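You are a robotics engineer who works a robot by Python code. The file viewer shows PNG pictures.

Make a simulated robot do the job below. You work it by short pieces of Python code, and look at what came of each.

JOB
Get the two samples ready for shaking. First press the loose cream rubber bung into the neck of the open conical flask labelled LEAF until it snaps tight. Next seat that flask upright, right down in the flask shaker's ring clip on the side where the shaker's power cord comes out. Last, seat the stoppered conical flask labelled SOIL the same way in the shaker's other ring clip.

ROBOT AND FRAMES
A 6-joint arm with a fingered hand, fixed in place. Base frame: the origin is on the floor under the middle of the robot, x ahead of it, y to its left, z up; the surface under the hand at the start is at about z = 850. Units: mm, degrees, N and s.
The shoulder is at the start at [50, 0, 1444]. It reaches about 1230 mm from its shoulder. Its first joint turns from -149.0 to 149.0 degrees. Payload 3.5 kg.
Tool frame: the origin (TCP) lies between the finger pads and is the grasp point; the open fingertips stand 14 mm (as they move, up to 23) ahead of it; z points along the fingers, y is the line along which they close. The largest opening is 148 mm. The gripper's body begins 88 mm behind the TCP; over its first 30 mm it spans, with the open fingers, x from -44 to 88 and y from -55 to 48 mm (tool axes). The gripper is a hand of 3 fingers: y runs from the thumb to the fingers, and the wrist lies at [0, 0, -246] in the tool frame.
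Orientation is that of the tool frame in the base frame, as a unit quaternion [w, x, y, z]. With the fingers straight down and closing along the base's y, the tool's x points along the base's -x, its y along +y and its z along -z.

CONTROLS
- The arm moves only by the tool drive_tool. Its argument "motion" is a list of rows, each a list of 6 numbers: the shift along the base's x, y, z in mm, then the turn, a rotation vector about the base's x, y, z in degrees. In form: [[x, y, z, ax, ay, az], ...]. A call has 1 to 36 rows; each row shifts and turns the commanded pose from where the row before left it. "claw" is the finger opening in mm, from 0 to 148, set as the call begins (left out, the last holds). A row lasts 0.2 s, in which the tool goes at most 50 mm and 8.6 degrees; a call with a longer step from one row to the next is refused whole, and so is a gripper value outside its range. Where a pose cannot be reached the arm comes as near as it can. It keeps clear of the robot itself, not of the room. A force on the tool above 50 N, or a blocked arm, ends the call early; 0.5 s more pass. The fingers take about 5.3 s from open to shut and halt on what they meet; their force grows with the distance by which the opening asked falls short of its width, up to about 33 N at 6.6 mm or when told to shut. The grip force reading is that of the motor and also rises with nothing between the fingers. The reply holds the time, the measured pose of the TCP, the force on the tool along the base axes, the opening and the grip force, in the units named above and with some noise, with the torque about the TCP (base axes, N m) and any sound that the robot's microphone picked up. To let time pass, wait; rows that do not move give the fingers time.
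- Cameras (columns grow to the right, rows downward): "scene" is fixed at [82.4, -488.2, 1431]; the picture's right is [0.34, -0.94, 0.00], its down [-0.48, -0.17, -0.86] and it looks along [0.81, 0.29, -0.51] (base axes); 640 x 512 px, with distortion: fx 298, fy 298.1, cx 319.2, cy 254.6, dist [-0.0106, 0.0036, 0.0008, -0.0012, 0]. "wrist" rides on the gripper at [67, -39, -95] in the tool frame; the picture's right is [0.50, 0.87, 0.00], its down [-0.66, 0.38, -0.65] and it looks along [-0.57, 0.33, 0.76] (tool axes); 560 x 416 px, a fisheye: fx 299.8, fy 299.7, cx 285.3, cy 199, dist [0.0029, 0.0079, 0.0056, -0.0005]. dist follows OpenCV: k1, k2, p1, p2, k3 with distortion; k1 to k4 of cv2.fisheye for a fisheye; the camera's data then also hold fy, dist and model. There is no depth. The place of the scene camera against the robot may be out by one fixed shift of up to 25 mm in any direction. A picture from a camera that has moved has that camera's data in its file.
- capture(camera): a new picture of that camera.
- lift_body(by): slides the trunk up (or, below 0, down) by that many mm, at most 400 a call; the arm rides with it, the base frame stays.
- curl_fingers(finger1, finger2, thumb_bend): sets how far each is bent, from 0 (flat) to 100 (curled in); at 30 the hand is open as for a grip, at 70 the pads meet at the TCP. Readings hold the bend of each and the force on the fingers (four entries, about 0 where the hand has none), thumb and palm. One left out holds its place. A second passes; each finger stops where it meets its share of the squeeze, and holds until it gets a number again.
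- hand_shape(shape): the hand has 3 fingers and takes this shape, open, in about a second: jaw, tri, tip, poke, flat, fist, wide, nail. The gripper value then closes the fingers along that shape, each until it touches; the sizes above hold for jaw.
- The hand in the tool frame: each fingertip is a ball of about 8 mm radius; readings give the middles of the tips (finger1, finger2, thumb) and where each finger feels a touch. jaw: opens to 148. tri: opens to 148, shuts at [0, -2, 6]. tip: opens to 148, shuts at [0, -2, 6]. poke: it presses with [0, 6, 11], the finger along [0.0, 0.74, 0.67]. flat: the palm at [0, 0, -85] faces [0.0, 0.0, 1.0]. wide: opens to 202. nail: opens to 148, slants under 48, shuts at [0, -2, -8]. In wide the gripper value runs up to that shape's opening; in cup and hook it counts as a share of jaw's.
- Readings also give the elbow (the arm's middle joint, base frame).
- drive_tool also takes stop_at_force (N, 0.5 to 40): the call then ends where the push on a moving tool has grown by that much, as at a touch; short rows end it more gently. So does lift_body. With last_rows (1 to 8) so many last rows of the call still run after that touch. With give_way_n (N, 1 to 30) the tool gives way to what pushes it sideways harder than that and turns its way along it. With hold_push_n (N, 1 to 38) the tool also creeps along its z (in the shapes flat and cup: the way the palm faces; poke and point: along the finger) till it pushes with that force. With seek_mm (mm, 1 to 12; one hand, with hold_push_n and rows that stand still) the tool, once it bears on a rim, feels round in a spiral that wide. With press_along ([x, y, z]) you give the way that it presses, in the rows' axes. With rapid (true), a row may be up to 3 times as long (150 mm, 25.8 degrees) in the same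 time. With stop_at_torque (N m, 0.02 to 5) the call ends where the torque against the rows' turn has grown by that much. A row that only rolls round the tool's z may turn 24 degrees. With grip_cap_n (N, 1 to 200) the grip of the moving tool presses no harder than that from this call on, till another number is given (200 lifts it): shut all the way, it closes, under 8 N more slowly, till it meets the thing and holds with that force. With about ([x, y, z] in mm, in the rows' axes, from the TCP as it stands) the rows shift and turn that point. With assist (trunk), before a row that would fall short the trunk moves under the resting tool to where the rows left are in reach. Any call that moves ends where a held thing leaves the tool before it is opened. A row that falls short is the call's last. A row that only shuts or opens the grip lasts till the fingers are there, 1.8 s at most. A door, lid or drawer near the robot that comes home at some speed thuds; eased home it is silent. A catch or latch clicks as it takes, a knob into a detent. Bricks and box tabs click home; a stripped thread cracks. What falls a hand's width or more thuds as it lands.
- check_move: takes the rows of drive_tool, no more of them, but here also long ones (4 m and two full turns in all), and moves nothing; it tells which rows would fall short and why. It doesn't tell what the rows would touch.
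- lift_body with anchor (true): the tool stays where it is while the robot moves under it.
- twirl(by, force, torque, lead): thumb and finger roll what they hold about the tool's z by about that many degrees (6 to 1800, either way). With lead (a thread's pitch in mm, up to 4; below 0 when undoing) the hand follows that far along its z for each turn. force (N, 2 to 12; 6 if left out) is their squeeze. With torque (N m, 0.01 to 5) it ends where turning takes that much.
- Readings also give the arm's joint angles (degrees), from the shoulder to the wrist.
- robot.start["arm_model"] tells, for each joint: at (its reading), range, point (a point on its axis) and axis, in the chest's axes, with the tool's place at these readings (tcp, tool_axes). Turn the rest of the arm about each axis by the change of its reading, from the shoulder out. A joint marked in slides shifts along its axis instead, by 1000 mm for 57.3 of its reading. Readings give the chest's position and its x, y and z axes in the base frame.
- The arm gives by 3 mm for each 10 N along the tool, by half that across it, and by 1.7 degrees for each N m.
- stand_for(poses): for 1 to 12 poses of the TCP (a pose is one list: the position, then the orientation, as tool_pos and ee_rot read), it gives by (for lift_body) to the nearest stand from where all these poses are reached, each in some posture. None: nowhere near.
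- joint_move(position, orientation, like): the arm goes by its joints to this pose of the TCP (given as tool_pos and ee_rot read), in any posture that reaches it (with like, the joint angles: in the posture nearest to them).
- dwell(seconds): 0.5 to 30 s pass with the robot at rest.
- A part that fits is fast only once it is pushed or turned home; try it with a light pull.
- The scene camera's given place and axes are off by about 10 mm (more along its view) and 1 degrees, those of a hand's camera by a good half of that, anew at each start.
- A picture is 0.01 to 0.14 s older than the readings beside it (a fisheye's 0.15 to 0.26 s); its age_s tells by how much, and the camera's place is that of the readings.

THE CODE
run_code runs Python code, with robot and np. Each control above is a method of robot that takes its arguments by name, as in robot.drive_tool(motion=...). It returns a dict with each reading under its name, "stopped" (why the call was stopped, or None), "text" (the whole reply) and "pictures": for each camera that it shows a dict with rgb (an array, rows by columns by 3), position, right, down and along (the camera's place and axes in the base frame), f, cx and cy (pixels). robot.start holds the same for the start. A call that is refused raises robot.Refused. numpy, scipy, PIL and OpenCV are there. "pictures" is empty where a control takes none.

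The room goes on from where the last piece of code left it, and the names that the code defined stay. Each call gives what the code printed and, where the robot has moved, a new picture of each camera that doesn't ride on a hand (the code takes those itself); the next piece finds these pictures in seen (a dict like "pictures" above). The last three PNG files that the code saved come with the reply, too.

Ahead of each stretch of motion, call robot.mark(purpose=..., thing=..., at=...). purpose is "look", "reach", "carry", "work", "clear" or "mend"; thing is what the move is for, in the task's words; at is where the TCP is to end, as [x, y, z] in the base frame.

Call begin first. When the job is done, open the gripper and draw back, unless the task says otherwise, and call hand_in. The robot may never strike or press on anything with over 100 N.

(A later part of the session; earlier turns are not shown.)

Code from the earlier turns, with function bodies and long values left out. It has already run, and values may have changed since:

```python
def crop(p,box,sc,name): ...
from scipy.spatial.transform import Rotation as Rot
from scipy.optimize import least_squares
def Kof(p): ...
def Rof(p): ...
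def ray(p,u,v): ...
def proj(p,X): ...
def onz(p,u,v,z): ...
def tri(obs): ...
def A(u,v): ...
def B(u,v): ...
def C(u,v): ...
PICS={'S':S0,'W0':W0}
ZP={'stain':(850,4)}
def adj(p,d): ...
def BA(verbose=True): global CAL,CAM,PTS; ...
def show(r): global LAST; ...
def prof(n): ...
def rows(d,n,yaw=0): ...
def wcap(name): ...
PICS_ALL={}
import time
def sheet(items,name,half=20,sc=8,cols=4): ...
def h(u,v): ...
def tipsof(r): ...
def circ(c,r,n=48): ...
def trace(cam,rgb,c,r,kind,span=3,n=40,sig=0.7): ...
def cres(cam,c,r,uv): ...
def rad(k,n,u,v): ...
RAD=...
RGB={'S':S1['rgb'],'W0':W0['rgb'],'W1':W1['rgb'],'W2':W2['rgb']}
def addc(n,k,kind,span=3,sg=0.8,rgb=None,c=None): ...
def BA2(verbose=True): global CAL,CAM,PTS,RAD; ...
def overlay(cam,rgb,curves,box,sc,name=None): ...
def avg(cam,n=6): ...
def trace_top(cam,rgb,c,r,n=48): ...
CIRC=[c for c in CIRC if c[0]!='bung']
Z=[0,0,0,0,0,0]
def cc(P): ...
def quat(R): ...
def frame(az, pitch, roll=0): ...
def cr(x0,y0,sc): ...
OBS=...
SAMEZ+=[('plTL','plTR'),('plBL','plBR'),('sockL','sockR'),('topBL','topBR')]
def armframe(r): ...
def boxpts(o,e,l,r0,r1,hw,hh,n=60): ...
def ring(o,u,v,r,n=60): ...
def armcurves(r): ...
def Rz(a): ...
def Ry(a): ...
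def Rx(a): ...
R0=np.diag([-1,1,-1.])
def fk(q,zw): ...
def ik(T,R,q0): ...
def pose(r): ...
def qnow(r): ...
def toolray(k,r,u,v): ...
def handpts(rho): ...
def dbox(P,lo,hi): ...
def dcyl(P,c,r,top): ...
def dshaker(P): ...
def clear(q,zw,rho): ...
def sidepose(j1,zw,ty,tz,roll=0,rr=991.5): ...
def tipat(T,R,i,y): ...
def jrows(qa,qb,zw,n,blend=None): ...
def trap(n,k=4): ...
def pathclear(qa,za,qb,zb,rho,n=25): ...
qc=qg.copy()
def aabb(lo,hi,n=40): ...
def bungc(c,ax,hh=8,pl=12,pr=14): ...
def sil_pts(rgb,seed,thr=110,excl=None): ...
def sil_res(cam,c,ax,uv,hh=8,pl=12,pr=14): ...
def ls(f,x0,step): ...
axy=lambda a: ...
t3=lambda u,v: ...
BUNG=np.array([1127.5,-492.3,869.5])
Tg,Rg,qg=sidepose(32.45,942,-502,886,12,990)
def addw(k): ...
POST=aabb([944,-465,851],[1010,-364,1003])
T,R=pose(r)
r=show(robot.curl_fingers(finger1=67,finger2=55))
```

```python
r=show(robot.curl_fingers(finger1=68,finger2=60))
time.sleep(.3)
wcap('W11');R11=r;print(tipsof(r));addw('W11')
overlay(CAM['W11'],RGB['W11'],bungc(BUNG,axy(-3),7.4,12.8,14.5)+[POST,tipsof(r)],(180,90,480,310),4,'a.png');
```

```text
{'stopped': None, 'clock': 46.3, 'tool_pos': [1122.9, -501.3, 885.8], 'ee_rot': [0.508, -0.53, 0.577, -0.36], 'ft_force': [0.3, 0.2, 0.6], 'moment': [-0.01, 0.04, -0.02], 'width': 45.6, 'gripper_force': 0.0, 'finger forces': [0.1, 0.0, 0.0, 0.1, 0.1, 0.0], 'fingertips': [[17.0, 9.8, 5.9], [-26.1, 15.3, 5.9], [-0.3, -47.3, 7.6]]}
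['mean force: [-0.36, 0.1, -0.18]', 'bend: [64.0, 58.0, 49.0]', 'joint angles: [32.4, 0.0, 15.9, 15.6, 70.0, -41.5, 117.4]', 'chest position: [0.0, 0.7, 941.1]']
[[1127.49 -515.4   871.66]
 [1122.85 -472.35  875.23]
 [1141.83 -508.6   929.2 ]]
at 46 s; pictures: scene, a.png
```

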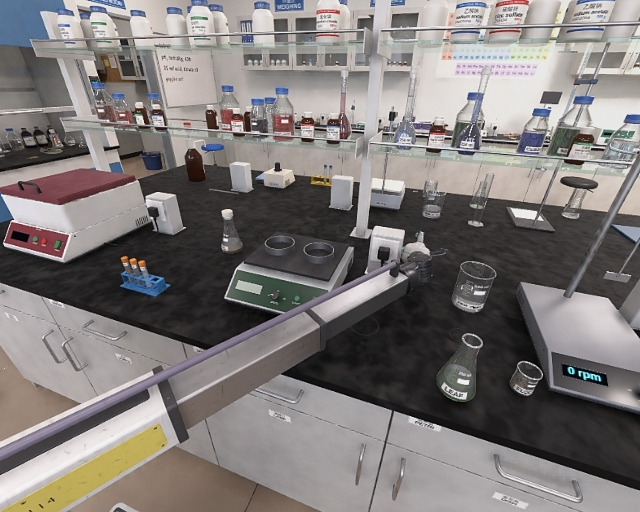

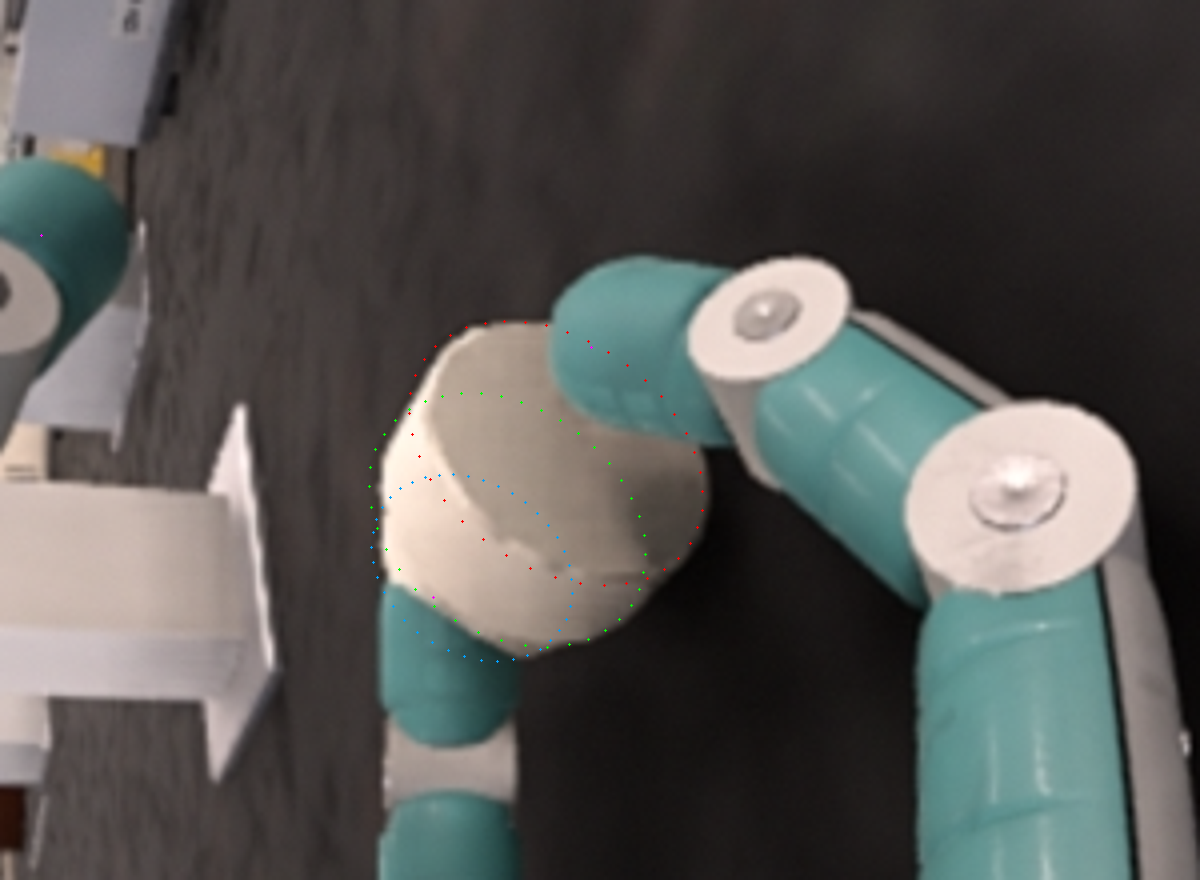

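```python
r=show(robot.curl_fingers(finger1=72,finger2=68))
r=show(robot.dwell(seconds=1.5))
wcap('W12');R12=r;print(tipsof(r));addw('W12')
overlay(CAM['W12'],RGB['W12'],bungc(BUNG,axy(-3),7.4,12.8,14.5)+[POST,tipsof(r)],(180,90,480,310),4,'a.png');
```

```text
{'stopped': None, 'clock': 47.6, 'tool_pos': [1122.8, -501.3, 885.8], 'ee_rot': [0.508, -0.53, 0.577, -0.36], 'ft_force': [-0.1, 0.6, -0.3], 'moment': [-0.03, 0.02, 0.02], 'width': 41.0, 'gripper_force': 0.0, 'finger forces': [0.1, 0.3, 0.0, 0.0, 0.0, 0.0], 'fingertips': [[12.3, 6.8, 6.0], [-20.1, 11.9, 6.2], [-0.3, -47.3, 7.6]]}
['mean force: [-0.1, 0.04, -0.1]', 'bend: [67.0, 62.0, 49.0]', 'joint angles: [32.4, 0.0, 15.9, 15.6, 70.0, -41.5, 117.4]', 'chest position: [0.0, 0.7, 941.1]']
{'stopped': None, 'clock': 49.1, 'tool_pos': [1122.9, -501.3, 885.7], 'ee_rot': [0.508, -0.53, 0.577, -0.36], 'ft_force': [-0.2, -0.2, 0.4], 'moment': [-0.02, -0.01, 0.0], 'width': 39.5, 'gripper_force': 0.9, 'finger forces': [1.0, 1.1, 0.0, 0.1, 0.0, 0.1], 'fingertips': [[9.9, 6.7, 6.4], [-20.4, 9.6, 7.0], [-0.3, -47.3, 7.6]]}
['mean force: [0.18, -0.28, 0.02]', 'bend: [68.0, 62.0, 49.0]', 'touch: [[2.2, 5.9, 7.4], [-13.1, 10.4, 5.8], -]', 'joint angles: [32.4, 0.0, 15.9, 15.6, 69.9, -41.5, 117.4]', 'chest position: [0.1, 0.6, 941.1]']
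[[1128.2  -508.97  875.85]
 [1125.75 -478.8   879.14]
 [1141.83 -508.6   929.1 ]]
at 49 s; pictures: scene, a.png
```

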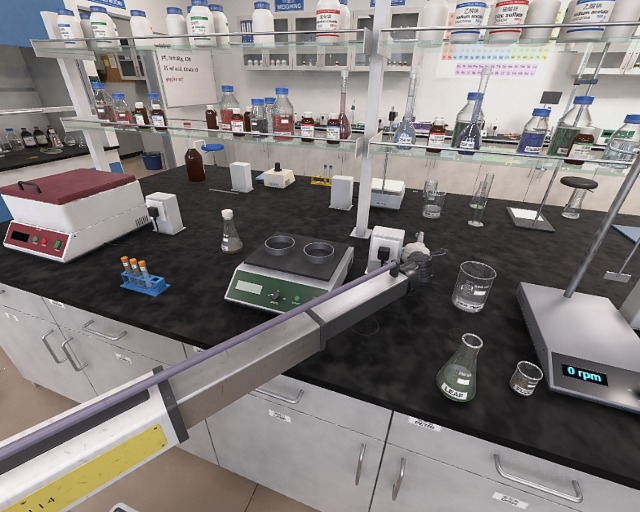

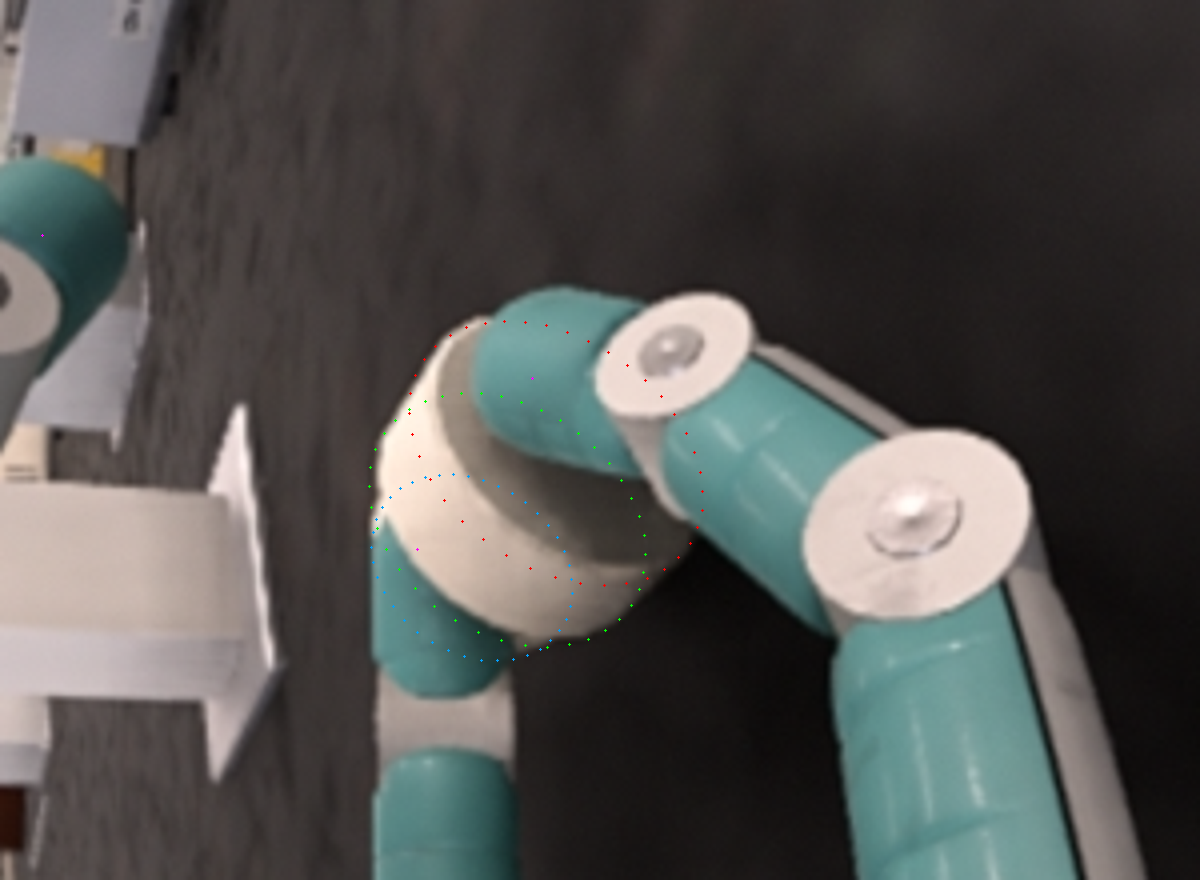

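```python
r=show(robot.curl_fingers(finger1=78,finger2=74))
r=show(robot.dwell(seconds=0.6))
wcap('W12');R12=r;print(tipsof(r));addw('W12')
overlay(CAM['W12'],RGB['W12'],bungc(BUNG,axy(-3),7.4,12.8,14.5)+[POST,tipsof(r)],(180,90,480,310),4,'a.png');
```

```text
{'stopped': None, 'clock': 49.9, 'tool_pos': [1122.9, -501.3, 885.7], 'ee_rot': [0.508, -0.53, 0.577, -0.36], 'ft_force': [-0.6, 0.2, 0.1], 'moment': [0.0, 0.01, -0.04], 'width': 38.7, 'gripper_force': 2.1, 'finger forces': [2.2, 2.1, 0.0, 0.0, 0.0, 0.1], 'fingertips': [[10.0, 4.2, 6.6], [-18.5, 10.6, 7.2], [-0.3, -47.3, 7.6]]}
['mean force: [-0.12, -0.06, 0.25]', 'bend: [69.0, 62.0, 49.0]', 'touch: [[2.7, 5.8, 7.0], [-13.3, 9.1, 6.5], -]', 'joint angles: [32.4, 0.0, 15.9, 15.6, 69.9, -41.5, 117.4]', 'chest position: [0.1, 0.6, 941.1]']
{'stopped': None, 'clock': 50.5, 'tool_pos': [1122.9, -501.3, 885.7], 'ee_rot': [0.508, -0.53, 0.577, -0.36], 'ft_force': [0.1, 0.5, -0.1], 'moment': [0.02, -0.02, 0.01], 'width': 39.0, 'gripper_force': 2.3, 'finger forces': [2.2, 2.2, 0.0, 0.0, 0.1, 0.0], 'fingertips': [[9.8, 4.2, 6.1], [-18.6, 10.3, 6.1], [-0.3, -47.3, 7.6]]}
['mean force: [-0.14, 0.23, 0.16]', 'bend: [68.0, 63.0, 49.0]', 'touch: [[4.4, 6.9, 7.1], [-12.3, 8.7, 5.9], -]', 'joint angles: [32.4, 0.0, 15.9, 15.6, 69.9, -41.5, 117.4]', 'chest position: [0.1, 0.6, 941.1]']
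[[1128.51 -509.36  878.32]
 [1124.85 -480.54  878.31]
 [1141.83 -508.6   929.1 ]]
at 51 s; pictures: scene, a.png
```

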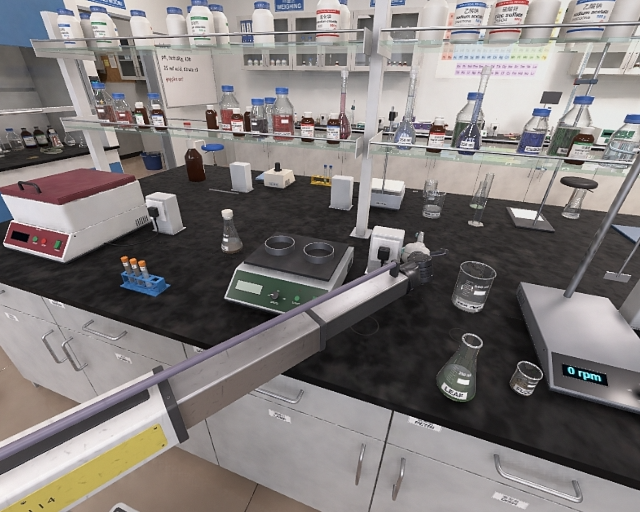

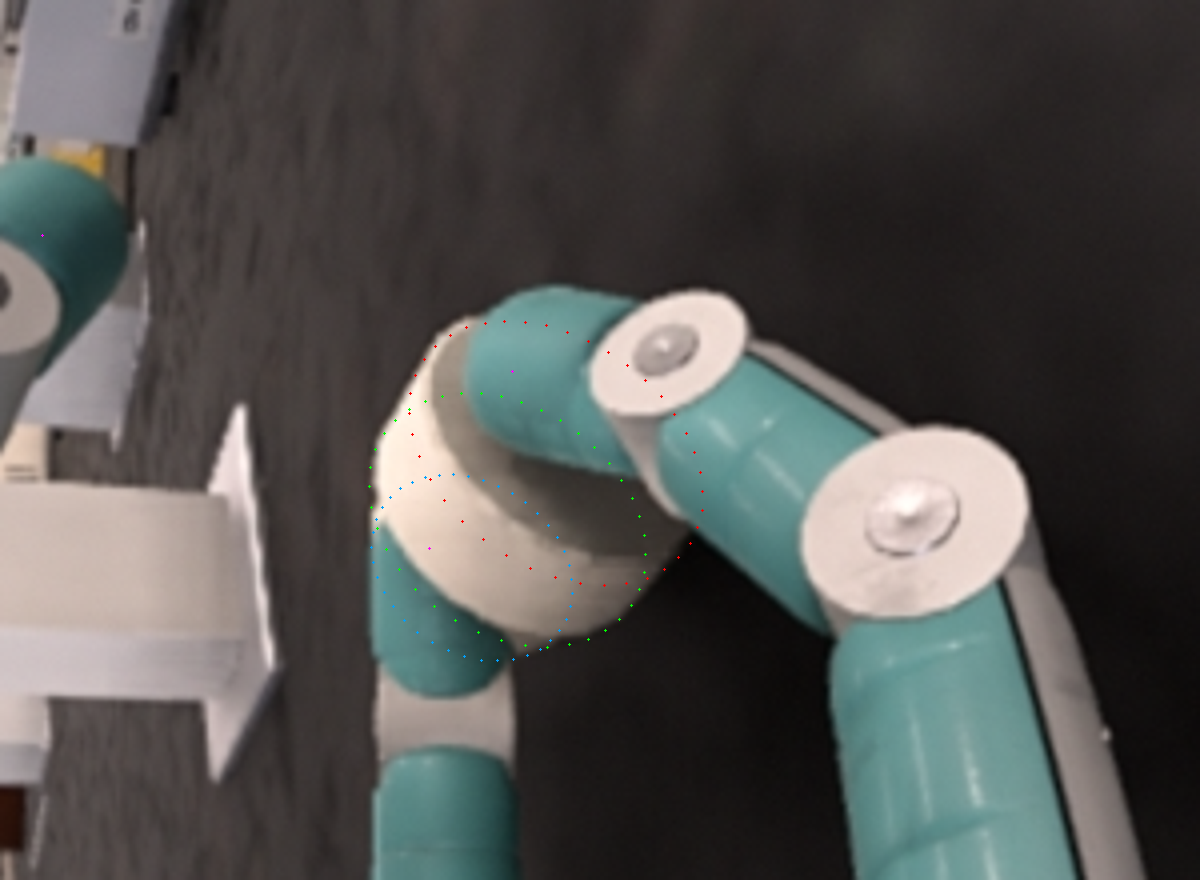

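```python
from scipy.interpolate import CubicSpline
def qpath(Q,zw,n,k=4):
    Q=np.array(Q,float);P=np.array([fk(q,zw)[0] for q in Q]);s=np.r_[0,np.cumsum(np.linalg.norm(np.diff(P,axis=0),axis=1))];s/=s[-1]
    qs=CubicSpline(s,Q,bc_type='natural')(np.r_[0,np.cumsum(trap(n,k))]);out=[]
    for a,b in zip(qs[:-1],qs[1:]):
        p,c=fk(a,zw),fk(b,zw);out.append([float(v) for v in np.r_[c[0]-p[0],np.degrees(Rot.from_matrix(c[1]@p[1].T).as_rotvec())]])
    return out,qs
robot.mark(purpose='mend',thing='cream rubber bung, back to the open bench',at=[720,-520,880])
r=show(robot.lift_body(by=140,stop_at_force=5))
time.sleep(.3);wcap('W13');R13=r;addw('W13');crop(RGB['W13'],(180,90,480,310),4,'a.png')
zw=qnow(r)[1]
qs_=[37.8,690,0,-50,105]
m,qs=qpath([qg,[35.5,940,66,-41,116],[39.5,810,52,-43,113],qs_],zw,30)
for q in qs[::2]: print(fk(q,zw)[0].round(0),{k:v for k,v in clear(q,zw,[10,22,47]).items() if v<60})
print(robot.check_move(motion=m)['text'])
```

```text
{'stopped': None, 'clock': 59.7, 'tool_pos': [1123.0, -501.0, 1026.5], 'ee_rot': [0.509, -0.528, 0.577, -0.36], 'ft_force': [0.1, 0.1, -0.1], 'moment': [-0.04, -0.01, 0.02], 'width': 39.0, 'gripper_force': 2.3, 'finger forces': [2.2, 2.2, 0.1, 0.0, 0.1, 0.1], 'fingertips': [[9.8, 4.2, 6.1], [-18.6, 10.3, 6.1], [-0.3, -47.3, 7.6]]}
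['bend: [68.0, 63.0, 49.0]', 'touch: [[3.7, 6.3, 7.1], [-12.2, 9.2, 6.0], -]', 'joint angles: [32.5, 0.0, 15.9, 15.6, 70.3, -41.5, 117.2]', 'chest position: [-0.3, -0.1, 1080.7]']
[1123. -502. 1025.] {'post': 20.1}
[1112. -508. 1024.] {'post': 20.1}
[1087. -520. 1020.] {'post': 14.9}
[1058. -532. 1016.] {'post': 14.3}
[1026. -539. 1012.] {'post': 19.7}
[ 994. -541. 1007.] {'post': 21.5, 'plug': 54.6, 'jar': 59.0}
[ 962. -540. 1001.] {'post': 29.8, 'plug': 51.1, 'jar': 52.5}
[ 931. -535.  992.] {'post': 39.8, 'plug': 52.4, 'jar': 56.7}
[ 901. -529.  980.] {'post': 51.8, 'plug': 58.4}
[ 873. -521.  965.] {'post': 55.0}
[ 846. -516.  948.] {}
[ 818. -512.  930.] {'table': 52.8}
[ 789. -511.  915.] {'table': 36.2}
[ 759. -513.  902.] {'table': 23.6}
[ 732. -517.  895.] {'table': 17.1}
[ 720. -520.  893.] {'table': 15.8}
every row is in reach
fingertips at the last pose, as now bent (base frame): [[723.0, -531.0, 894.0], [707.0, -515.0, 876.0], [759.0, -491.0, 896.0]]
at 60 s; pictures: scene, a.png
```

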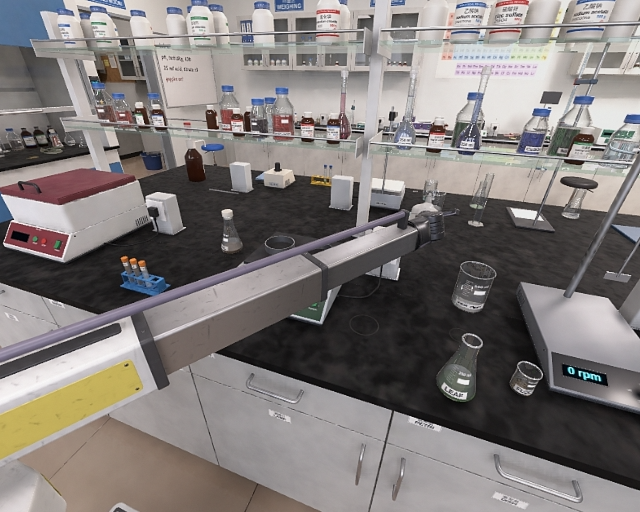

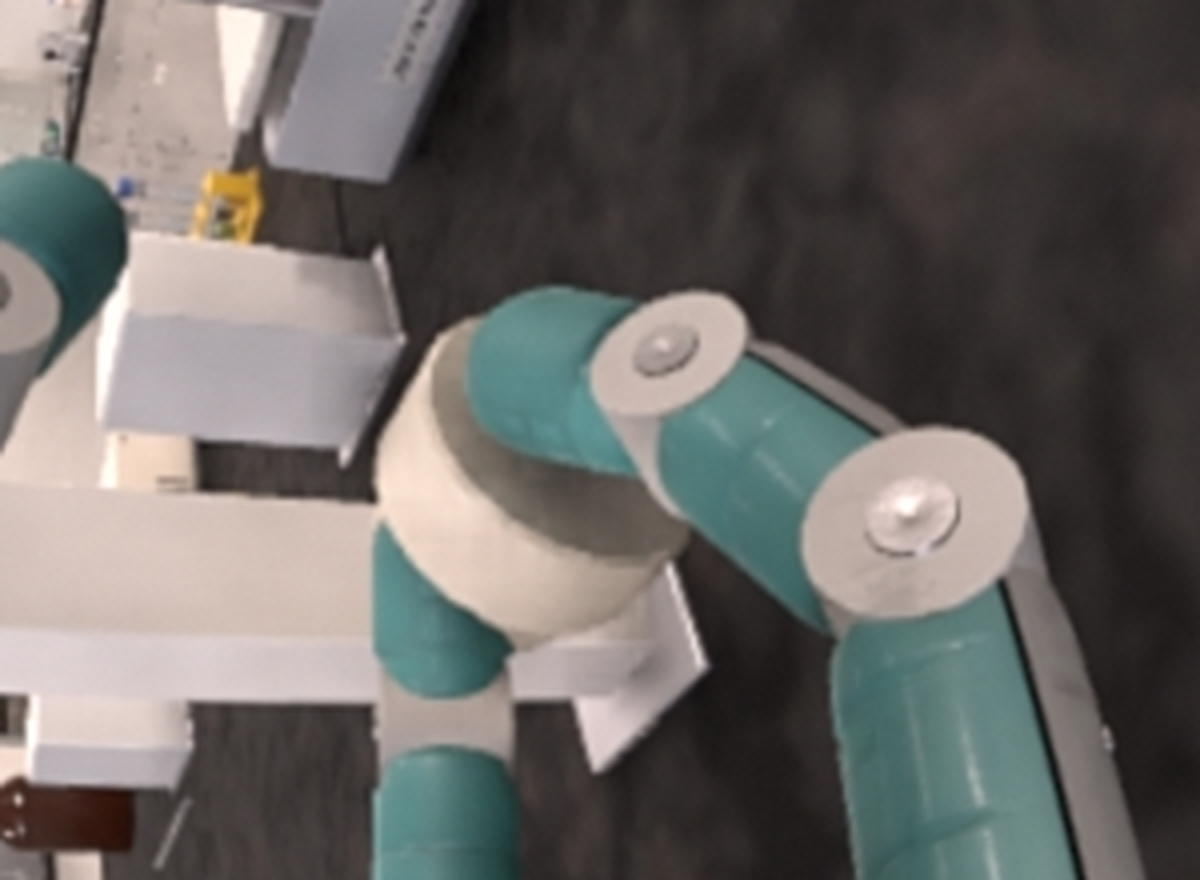

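```python
m,qs=qpath([qg,[36.2,942,67,-41,116],[39.8,810,52,-43,113],qs_],zw,32)
cs=[clear(q,zw,[10,22,47]) for q in qs];print({k:min(c[k] for c in cs) for k in cs[0]})
r=show(robot.drive_tool(motion=m))
time.sleep(.3);wcap('W14');R14=r;addw('W14');crop(RGB['W14'],(180,90,480,310),4,'a.png')
S14=avg('scene',3);crop(S14,(360,270,440,340),12,'b.png');print(tipsof(r),qnow(r))
```

```text
{'table': 15.8, 'post': 19.8, 'plug': 58.5, 'shaker': 116.3, 'rings': 182.7, 'jar': 45.2, 'leaf': 87.3, 'shelf': 88.1, 'small': 210.1, 'stir': 230.3}
{'stopped': None, 'clock': 66.5, 'tool_pos': [721.0, -519.3, 893.1], 'ee_rot': [0.068, 0.841, -0.42, 0.336], 'ft_force': [0.4, -0.4, -0.6], 'moment': [-0.02, -0.03, 0.01], 'width': 39.0, 'gripper_force': 2.0, 'finger forces': [2.1, 2.3, 0.0, 0.0, 0.1, 0.1], 'fingertips': [[9.8, 4.2, 6.1], [-18.6, 10.3, 6.1], [-0.3, -47.3, 7.6]]}
['bend: [68.0, 63.0, 49.0]', 'touch: [[4.5, 5.4, 7.0], [-12.1, 8.9, 6.2], -]', 'joint angles: [37.7, 0.0, 7.3, 7.0, -0.1, -49.9, 105.3]', "joints allow a turn about the tool's z of: [60.0, -270.0]", 'chest position: [-0.3, 0.1, 1081.9]']
[[ 725.08 -530.87  893.82]
 [ 708.51 -516.02  875.14]
 [ 760.26 -491.92  895.03]] (array([ 37.68, 690.31,  -0.25, -49.93, 105.49]), np.float64(1081.11994574516))
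at 66 s; pictures: scene, a.png, b.png
```

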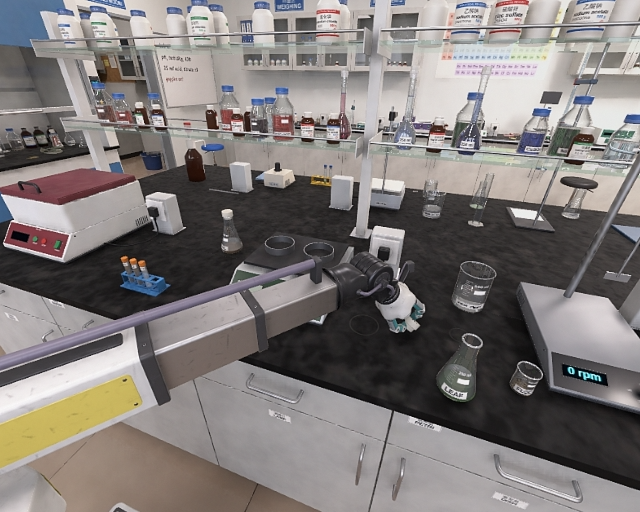

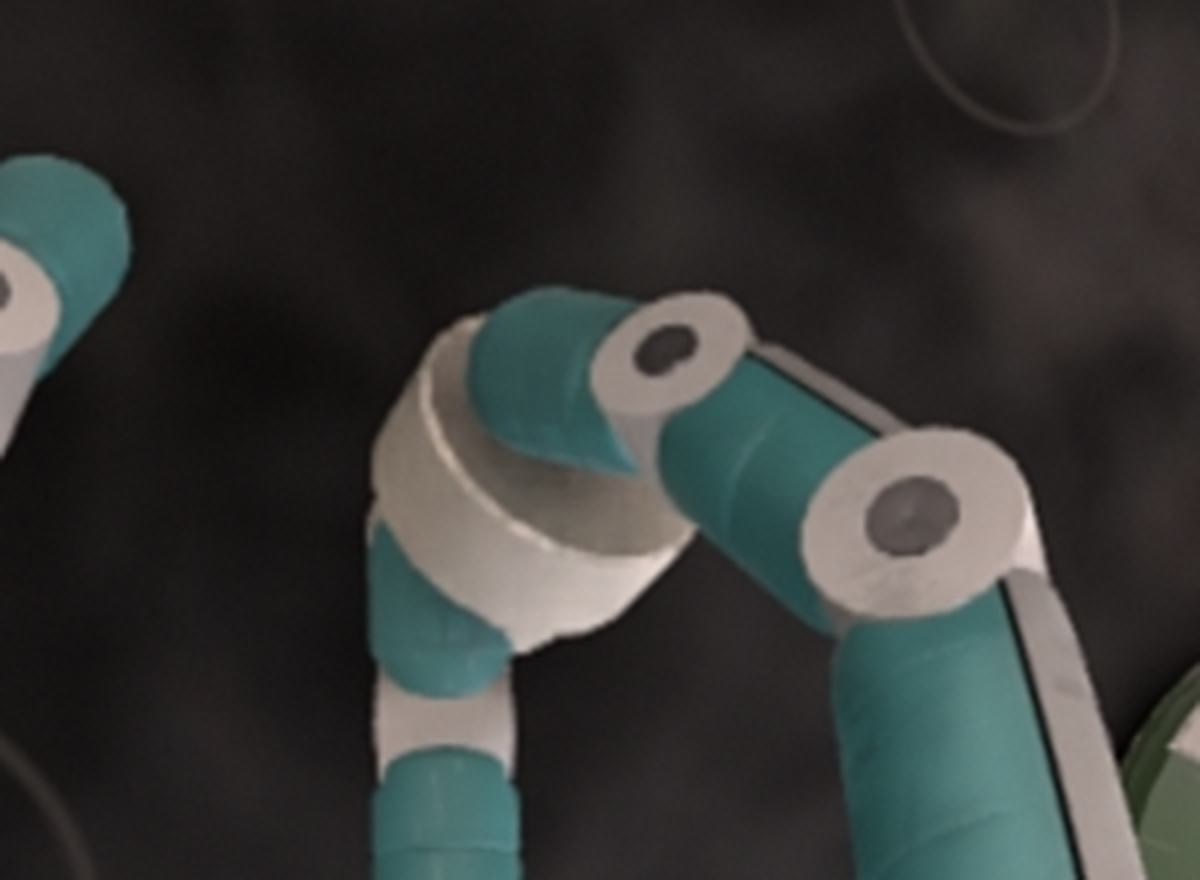

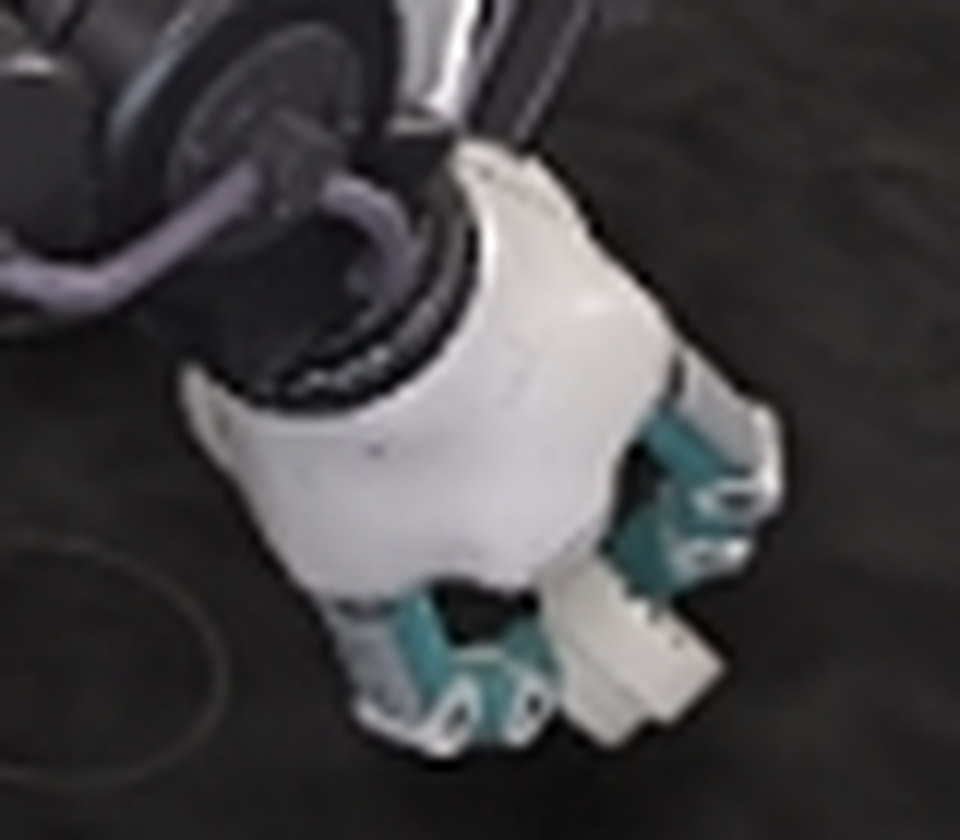

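```python
r=show(robot.lift_body(by=-15.5,stop_at_force=2))
r=show(robot.curl_fingers(finger1=48))
time.sleep(.3);wcap('W15');addw('W15');crop(RGB['W15'],(180,90,480,310),3,'a.png')
print(tipsof(r))
```

```text
{'stopped': 'the force on the tool changed by as much as was asked; the commanded pose is now the measured one', 'clock': 68.2, 'tool_pos': [720.1, -519.8, 879.4], 'ee_rot': [0.067, 0.841, -0.419, 0.336], 'ft_force': [-0.1, 0.2, 0.2], 'moment': [-0.02, 0.01, 0.02], 'width': 39.0, 'gripper_force': 1.3, 'finger forces': [1.8, 1.7, 0.0, 0.0, 0.0, 0.0], 'fingertips': [[10.5, 4.8, 6.7], [-17.7, 8.1, 6.4], [-0.3, -47.3, 7.6]]}
['bend: [68.0, 63.0, 49.0]', 'touch: [[4.4, 4.6, 6.5], [-12.0, 8.3, 5.0], -]', 'joint angles: [37.8, 0.0, 7.3, 7.0, 0.0, -49.9, 105.3]', 'chest position: [-0.4, -0.9, 1067.5]', 'stopped: the force on the tool changed by as much as was asked; the commanded pose is now the measured one']
{'stopped': None, 'clock': 69.5, 'tool_pos': [720.2, -519.9, 879.3], 'ee_rot': [0.067, 0.841, -0.419, 0.336], 'ft_force': [0.0, -0.1, -0.4], 'moment': [-0.02, 0.02, 0.0], 'width': 43.4, 'gripper_force': 0.0, 'finger forces': [0.0, 0.1, 0.0, 0.0, 0.1, 0.0], 'fingertips': [[16.3, 7.5, 5.2], [-17.7, 8.1, 6.4], [-0.3, -47.3, 7.6]]}
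['mean force: [-0.21, -0.05, -0.01]', 'bend: [64.0, 63.0, 49.0]', 'joint angles: [37.8, 0.0, 7.3, 7.0, 0.0, -49.9, 105.3]', 'chest position: [-0.4, -0.9, 1067.4]']
[[ 724.12 -537.5   884.18]
 [ 709.89 -515.93  862.04]
 [ 759.4  -492.43  881.28]]
at 70 s; pictures: scene, a.png
```

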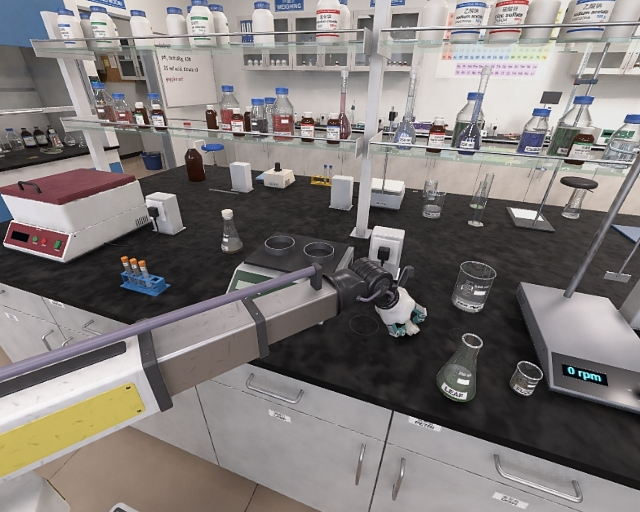

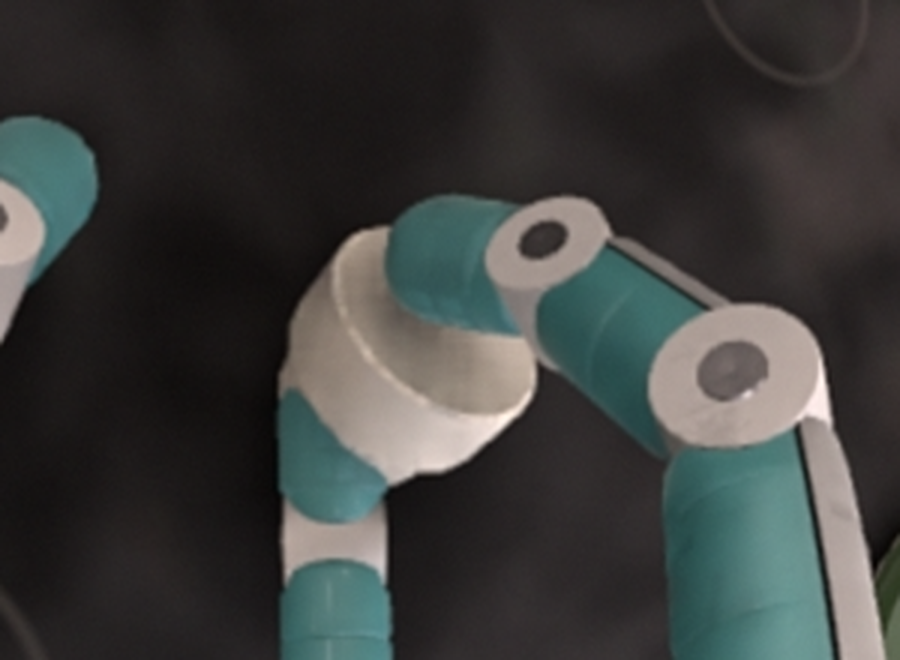

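```python
r=show(robot.drive_tool(motion=rows([-15,25],12)))
time.sleep(.5);wcap('W16');addw('W16');R16=r;crop(RGB['W16'],(0,0,560,416),2,'a.png')
print(tipsof(r))
```

```text
{'stopped': None, 'clock': 72.5, 'tool_pos': [705.3, -493.4, 878.9], 'ee_rot': [0.067, 0.841, -0.419, 0.336], 'ft_force': [-0.2, 0.1, 0.5], 'moment': [0.0, -0.02, 0.01], 'width': 66.7, 'gripper_force': 0.0, 'finger forces': [0.0, 0.1, 0.0, 0.1, 0.0, 0.0], 'fingertips': [[40.0, 23.7, 6.1], [-18.1, 8.9, 5.5], [-0.3, -47.3, 7.6]]}
['bend: [49.0, 63.0, 49.0]', 'joint angles: [36.8, 0.0, 6.5, 6.3, -0.9, -49.9, 106.6]', "joints allow a turn about the tool's z of: [60.0, -280.0]", 'chest position: [-0.4, -0.9, 1067.4]']
[[ 707.57 -537.36  895.08]
 [ 693.77 -489.33  861.95]
 [ 744.5  -465.93  880.88]]
at 72 s; pictures: scene, a.png
```

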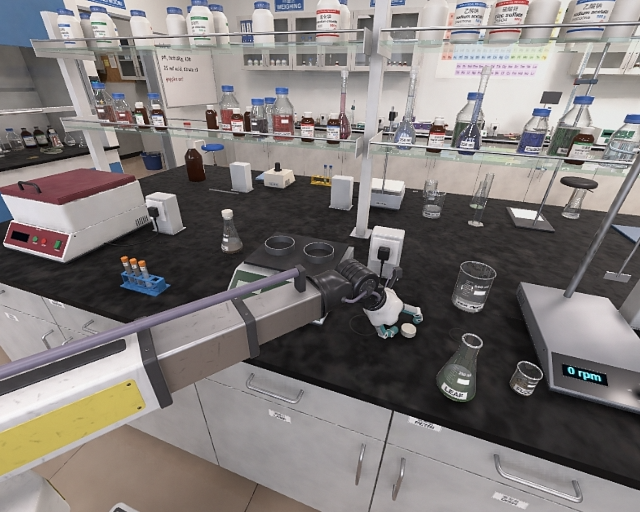

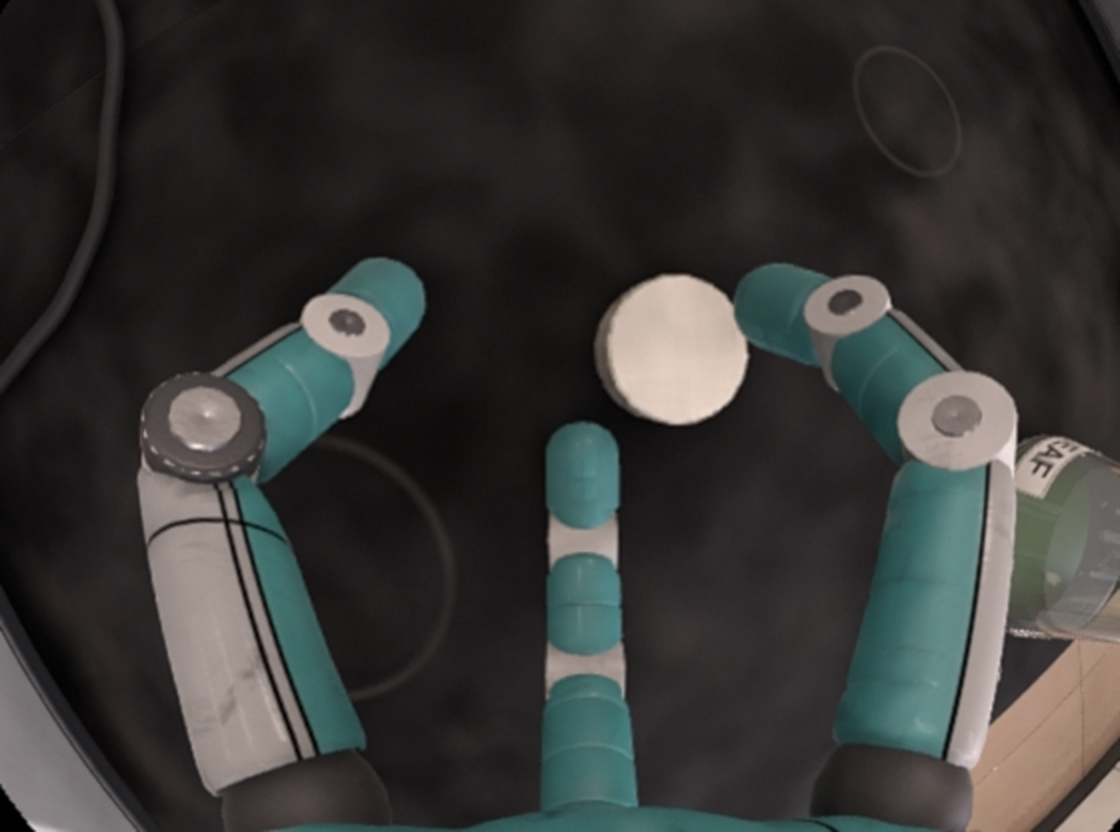

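```python
def fit_top(k,guess,z):
    c=np.array([guess[0],guess[1],z])
    for _ in range(3):
        uv=trace_top(CAM[k],RGB[k],c,19);P=np.array([onz(CAM[k],u,v,z) for u,v in uv])
        f=least_squares(lambda x:np.hypot(P[:,0]-x[0],P[:,1]-x[1])-x[2],[c[0],c[1],19],loss='cauchy',f_scale=.3);c[:2]=f.x[:2]
    return f.x,np.median(abs(f.fun))
b,e_=fit_top('W16',onz(CAM['W16'],*h(677,349),864),864);print(b,e_)
robot.mark(purpose='mend',thing='cream rubber bung, gripped anew',at=[float(b[0]),float(b[1]),863.5])
r=show(robot.lift_body(by=88))
qa,za=qnow(r);RV=Rz(-166)@R0
qb,_=ik([b[0],b[1],za-245.7],RV,[38,845,0,-90,38]);print(qa,qb,pathclear(qa,za,qb,za,[47,38,47]))
r=show(robot.drive_tool(motion=jrows(qa,qb,za,14,trap(14,3)),claw=58,grip_cap_n=10))
time.sleep(.5);wcap('W17');addw('W17');R17=r;crop(RGB['W17'],(0,0,560,416),2,'a.png')
print(fit_top('W17',b,864),qnow(r))
```

```text
[ 704.11 -526.86   18.91] 0.11853536374428941
{'stopped': None, 'clock': 74.0, 'tool_pos': [706.0, -494.1, 967.1], 'ee_rot': [0.067, 0.841, -0.419, 0.336], 'ft_force': [-0.2, -0.2, -0.3], 'moment': [-0.02, 0.0, 0.05], 'width': 68.8, 'gripper_force': 0.1, 'finger forces': [0.1, 0.0, 0.0, 0.1, 0.1, 0.0], 'fingertips': [[42.4, 23.5, 5.5], [-18.1, 8.9, 5.5], [-0.3, -47.3, 7.6]]}
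['bend: [48.0, 63.0, 49.0]', 'joint angles: [36.8, 0.0, 6.5, 6.3, -0.9, -50.0, 106.6]', 'chest position: [-0.7, -0.1, 1155.1]']
[ 36.8  663.12  -0.81 -49.94 106.46] [ 38.85 839.91   0.   -90.    37.15] {'table': 42.4, 'leaf': 52.6}
{'stopped': None, 'clock': 77.3, 'tool_pos': [703.0, -526.9, 909.5], 'ee_rot': [0.0, 0.993, 0.119, 0.001], 'ft_force': [-0.6, -0.2, -0.9], 'moment': [0.03, 0.0, 0.01], 'width': 58.6, 'gripper_force': 0.1, 'finger forces': [0.0, 0.1, 0.1, 0.1, 0.1, 0.1], 'fingertips': [[32.3, 17.7, 6.2], [-32.1, 17.4, 6.1], [0.1, -37.0, 5.4]]}
['bend: [54.0, 54.0, 54.0]', 'joint angles: [38.9, 0.0, 11.6, 11.3, 0.1, -89.9, 37.4]', "joints allow a turn about the tool's z of: [130.0, -210.0]", 'chest position: [-0.7, -0.0, 1155.3]']
(array([ 705.77, -529.35,   19.24]), np.float64(0.17746389645573935)) (array([ 38.92, 838.72,   0.08, -89.92,  37.41]), np.float64(1155.1995087036635))
at 77 s; pictures: scene, a.png
```

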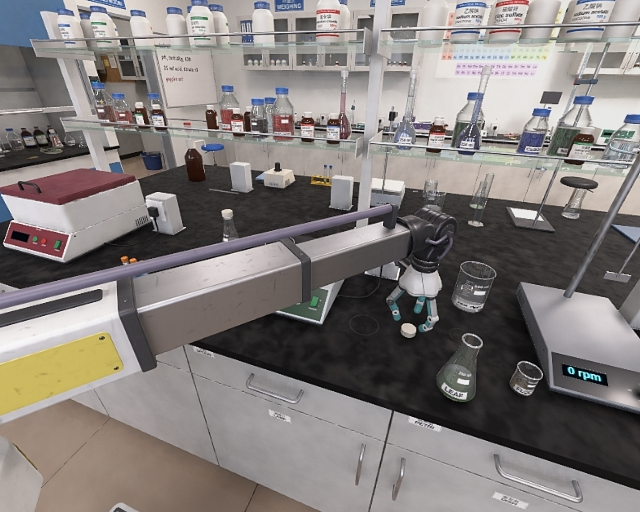

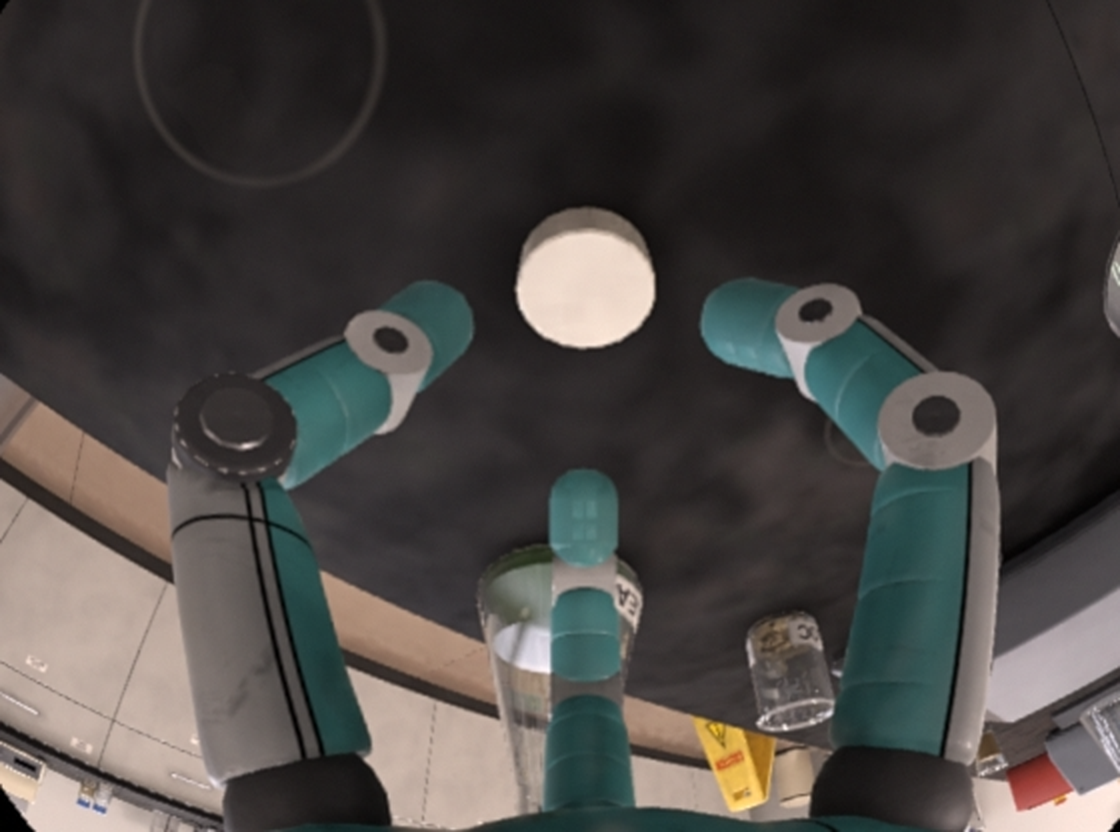

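```python
for k in ('W7','W8','W9','W10','W11','W12','W13','W14','W15'): PICS.pop(k,None)
PTS['bung2']=np.array([705,-528,864.]);RAD['bung2']=19
S17=avg('scene',4)
CIRC.append(('bung2','W16',trace_top(CAM['W16'],RGB['W16'],[704.1,-526.9,864],19),1.0))
CIRC.append(('bung2','W17',trace_top(CAM['W17'],RGB['W17'],[705.8,-529.3,864],19.2),1.0))
CIRC.append(('bung2','S',trace_top(CAM['S'],S17,PTS['bung2'],19),1.0))
c17=onz(CAM['W17'],*h(259,52),849);print(c17,PTS['stain'])
addc('stain','W17','ridge',7,c=c17)
OBS.append(('stain2','W16',*h(907,111),1.2))
SAMEZ.append(('bung','bung2'));ZP['stain']=(849,1.)
BA2()
```

```text
[ 696.22 -415.55  849.  ] [ 700.6  -409.88  849.02]
cal [-0.61 10.24 11.75  0.49  1.12 -0.49 -2.29 -5.15 -8.95  0.04 -0.14  0.25] 
sd [2.71 1.76 1.58 0.15 0.24 0.16 0.85 0.68 0.93 0.12 0.2  0.21] rms 0.4811099811883101 max 6.7959204316527275
bung [ 580.42 -430.54  865.36] [0.56 0.46 1.14] 19.0
bung2 [ 707.35 -525.9   865.32] [0.55 0.67 1.14] 19.0
cornerFL [639.21 -13.19 873.41] [2.72 2.55 2.8 ] 0
cornerFR [ 638.77 -308.86  873.43] [1.65 1.04 2.8 ] 0
jar [ 897.33 -684.75  963.08] [6.91 3.48 4.91] 0
led [ 695.62 -225.49  917.99] [1.81 1.2  1.6 ] 0
mouth [ 576.49 -635.98  989.12] [0.98 0.77 1.2 ] 16.9
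plBL [ 933.63 -375.91  913.41] [3.7  1.68 2.43] 0
plBR [ 931.95 -457.15  913.44] [3.68 1.67 2.43] 0
plTL [ 935.61 -375.67  995.61] [3.32 1.62 1.8 ] 0
plTR [ 938.49 -458.22  995.57] [3.35 1.66 1.8 ] 0
platFL [734.62 -28.2  944.59] [3.86 3.37 3.47] 0
platFR [ 731.98 -293.87  944.57] [3.14 1.41 3.46] 0
ringL [844.18 -94.83 968.4 ] [2.88 1.47 1.63] 45.9
ringR [ 843.74 -227.36  968.46] [2.36 1.12 1.57] 45.9
sockL [ 939.35 -360.88  852.99] [2.69 1.61 1.84] 0
sockR [ 938.29 -472.58  852.95] [2.85 1.72 1.86] 0
soilbung [ 921.5   147.34 1010.43] [10.37  9.72  6.01] 0
stain [ 696.43 -411.05  850.79] [0.69 0.53 1.11] 38.3
stain2 [ 744.69 -654.87  850.67] [1.15 1.41 1.22] 0
start [ 673.68 -225.23  905.23] [1.82 1.2  1.73] 0
topBL [1009.13 -367.72 1003.71] [8.21 2.57 4.09] 0
topBR [1011.33 -465.3  1003.72] [8.74 2.42 4.06] 0
at 77 s; pictures: none, as the robot has not moved
```

```python
r=show(robot.drive_tool(motion=rows([4.2,0.9],3)))
r=show(robot.lift_body(by=863.6-r['tool_pos'][2],stop_at_force=2.5))
time.sleep(.3);wcap('W18');addw('W18');R18=r
print(fit_top('W18',PTS['bung2'],865.3),tipsof(r))
```

```text
{'stopped': None, 'clock': 78.1, 'tool_pos': [707.0, -526.6, 910.7], 'ee_rot': [0.0, 0.993, 0.119, 0.0], 'ft_force': [0.0, 0.1, 0.2], 'moment': [0.04, -0.02, 0.01], 'width': 58.6, 'gripper_force': 0.0, 'finger forces': [0.0, 0.1, 0.0, 0.0, 0.1, 0.0], 'fingertips': [[32.3, 17.7, 6.2], [-32.1, 17.4, 6.1], [0.1, -37.0, 5.4]]}
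['bend: [54.0, 54.0, 54.0]', 'joint angles: [38.7, 0.0, 11.6, 11.4, 0.1, -89.9, 37.5]', "joints allow a turn about the tool's z of: [130.0, -210.0]", 'chest position: [-0.6, -0.1, 1155.3]']
{'stopped': 'the force on the tool changed by as much as was asked; the commanded pose is now the measured one', 'clock': 81.6, 'tool_pos': [707.6, -527.1, 864.1], 'ee_rot': [0.001, 0.993, 0.12, 0.001], 'ft_force': [1.1, 0.2, 4.4], 'moment': [-0.06, -0.02, 0.0], 'width': 58.6, 'gripper_force': 0.1, 'finger forces': [2.1, 2.0, 0.0, 0.1, 0.0, 0.1], 'fingertips': [[32.3, 17.7, 6.2], [-31.3, 19.4, 6.1], [0.1, -37.0, 5.4]]}
['bend: [54.0, 54.0, 54.0]', 'touch: [[31.2, 18.3, 15.1], [-31.9, 16.9, 15.0], -]', 'joint angles: [38.7, 0.0, 11.6, 11.4, 0.0, -89.9, 37.5]', 'chest position: [0.1, -0.1, 1110.8]', 'stopped: the force on the tool changed by as much as was asked; the commanded pose is now the measured one']
(array([ 706.94, -525.71,   18.67]), np.float64(0.1610652359762934)) [[ 743.2  -536.61  858.  ]
 [ 681.84 -553.41  857.99]
 [ 698.9  -491.15  858.62]]
at 82 s; pictures: scene
```

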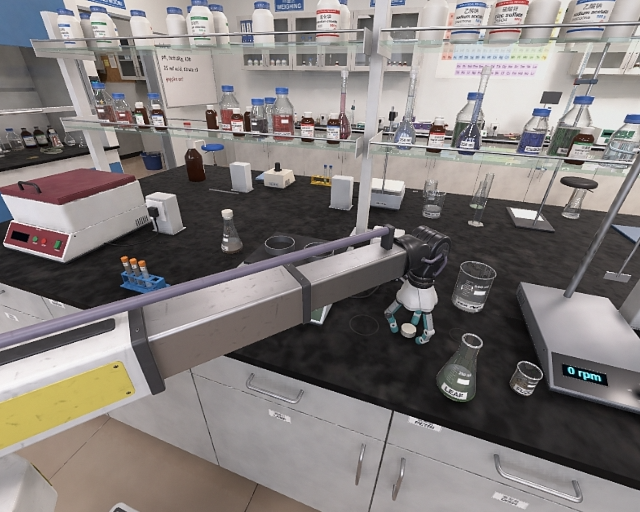

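```python
r=show(robot.lift_body(by=1.0))
r=show(robot.drive_tool(motion=[Z]*14,claw=0,grip_cap_n=5))
time.sleep(.3);wcap('W19');addw('W19');R19=r;crop(RGB['W19'],(140,100,440,320),4,'a.png')
print(tipsof(r))
```

```text
{'stopped': None, 'clock': 82.1, 'tool_pos': [707.1, -526.7, 864.9], 'ee_rot': [0.001, 0.993, 0.12, 0.001], 'ft_force': [0.8, 0.2, 0.1], 'moment': [0.02, -0.01, 0.03], 'width': 57.0, 'gripper_force': 0.0, 'finger forces': [0.0, 0.0, 0.0, 0.1, 0.0, 0.1], 'fingertips': [[32.3, 17.7, 6.2], [-31.3, 19.4, 6.1], [0.1, -37.0, 5.4]]}
['bend: [54.0, 54.0, 54.0]', 'joint angles: [38.7, 0.0, 11.6, 11.4, 0.0, -89.8, 37.5]', 'chest position: [-0.6, -1.0, 1112.1]']
{'stopped': None, 'clock': 86.1, 'tool_pos': [707.0, -526.7, 865.0], 'ee_rot': [0.0, 0.993, 0.118, 0.001], 'ft_force': [-0.1, -0.1, -0.2], 'moment': [-0.06, 0.01, -0.01], 'width': 33.3, 'gripper_force': 3.1, 'finger forces': [3.8, 2.8, 0.0, 0.0, 4.1, 0.1], 'fingertips': [[21.7, 12.3, 6.1], [-20.5, 12.1, 7.1], [-0.3, -24.8, 5.6]]}
['mean force: [0.11, -0.04, 0.13]', 'bend: [61.0, 61.0, 61.0]', 'touch: [[17.6, 9.5, 6.4], [-16.0, 8.9, 6.0], [0.5, -18.7, 6.1]]', 'joint angles: [38.8, 0.0, 11.6, 11.4, 0.1, -89.9, 37.5]', "joints allow a turn about the tool's z of: [130.0, -210.0]", 'chest position: [-0.7, -0.9, 1112.1]']
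[[ 730.99 -533.57  858.95]
 [ 689.92 -543.27  857.86]
 [ 700.91 -502.66  859.39]]
at 86 s; pictures: scene, a.png
```

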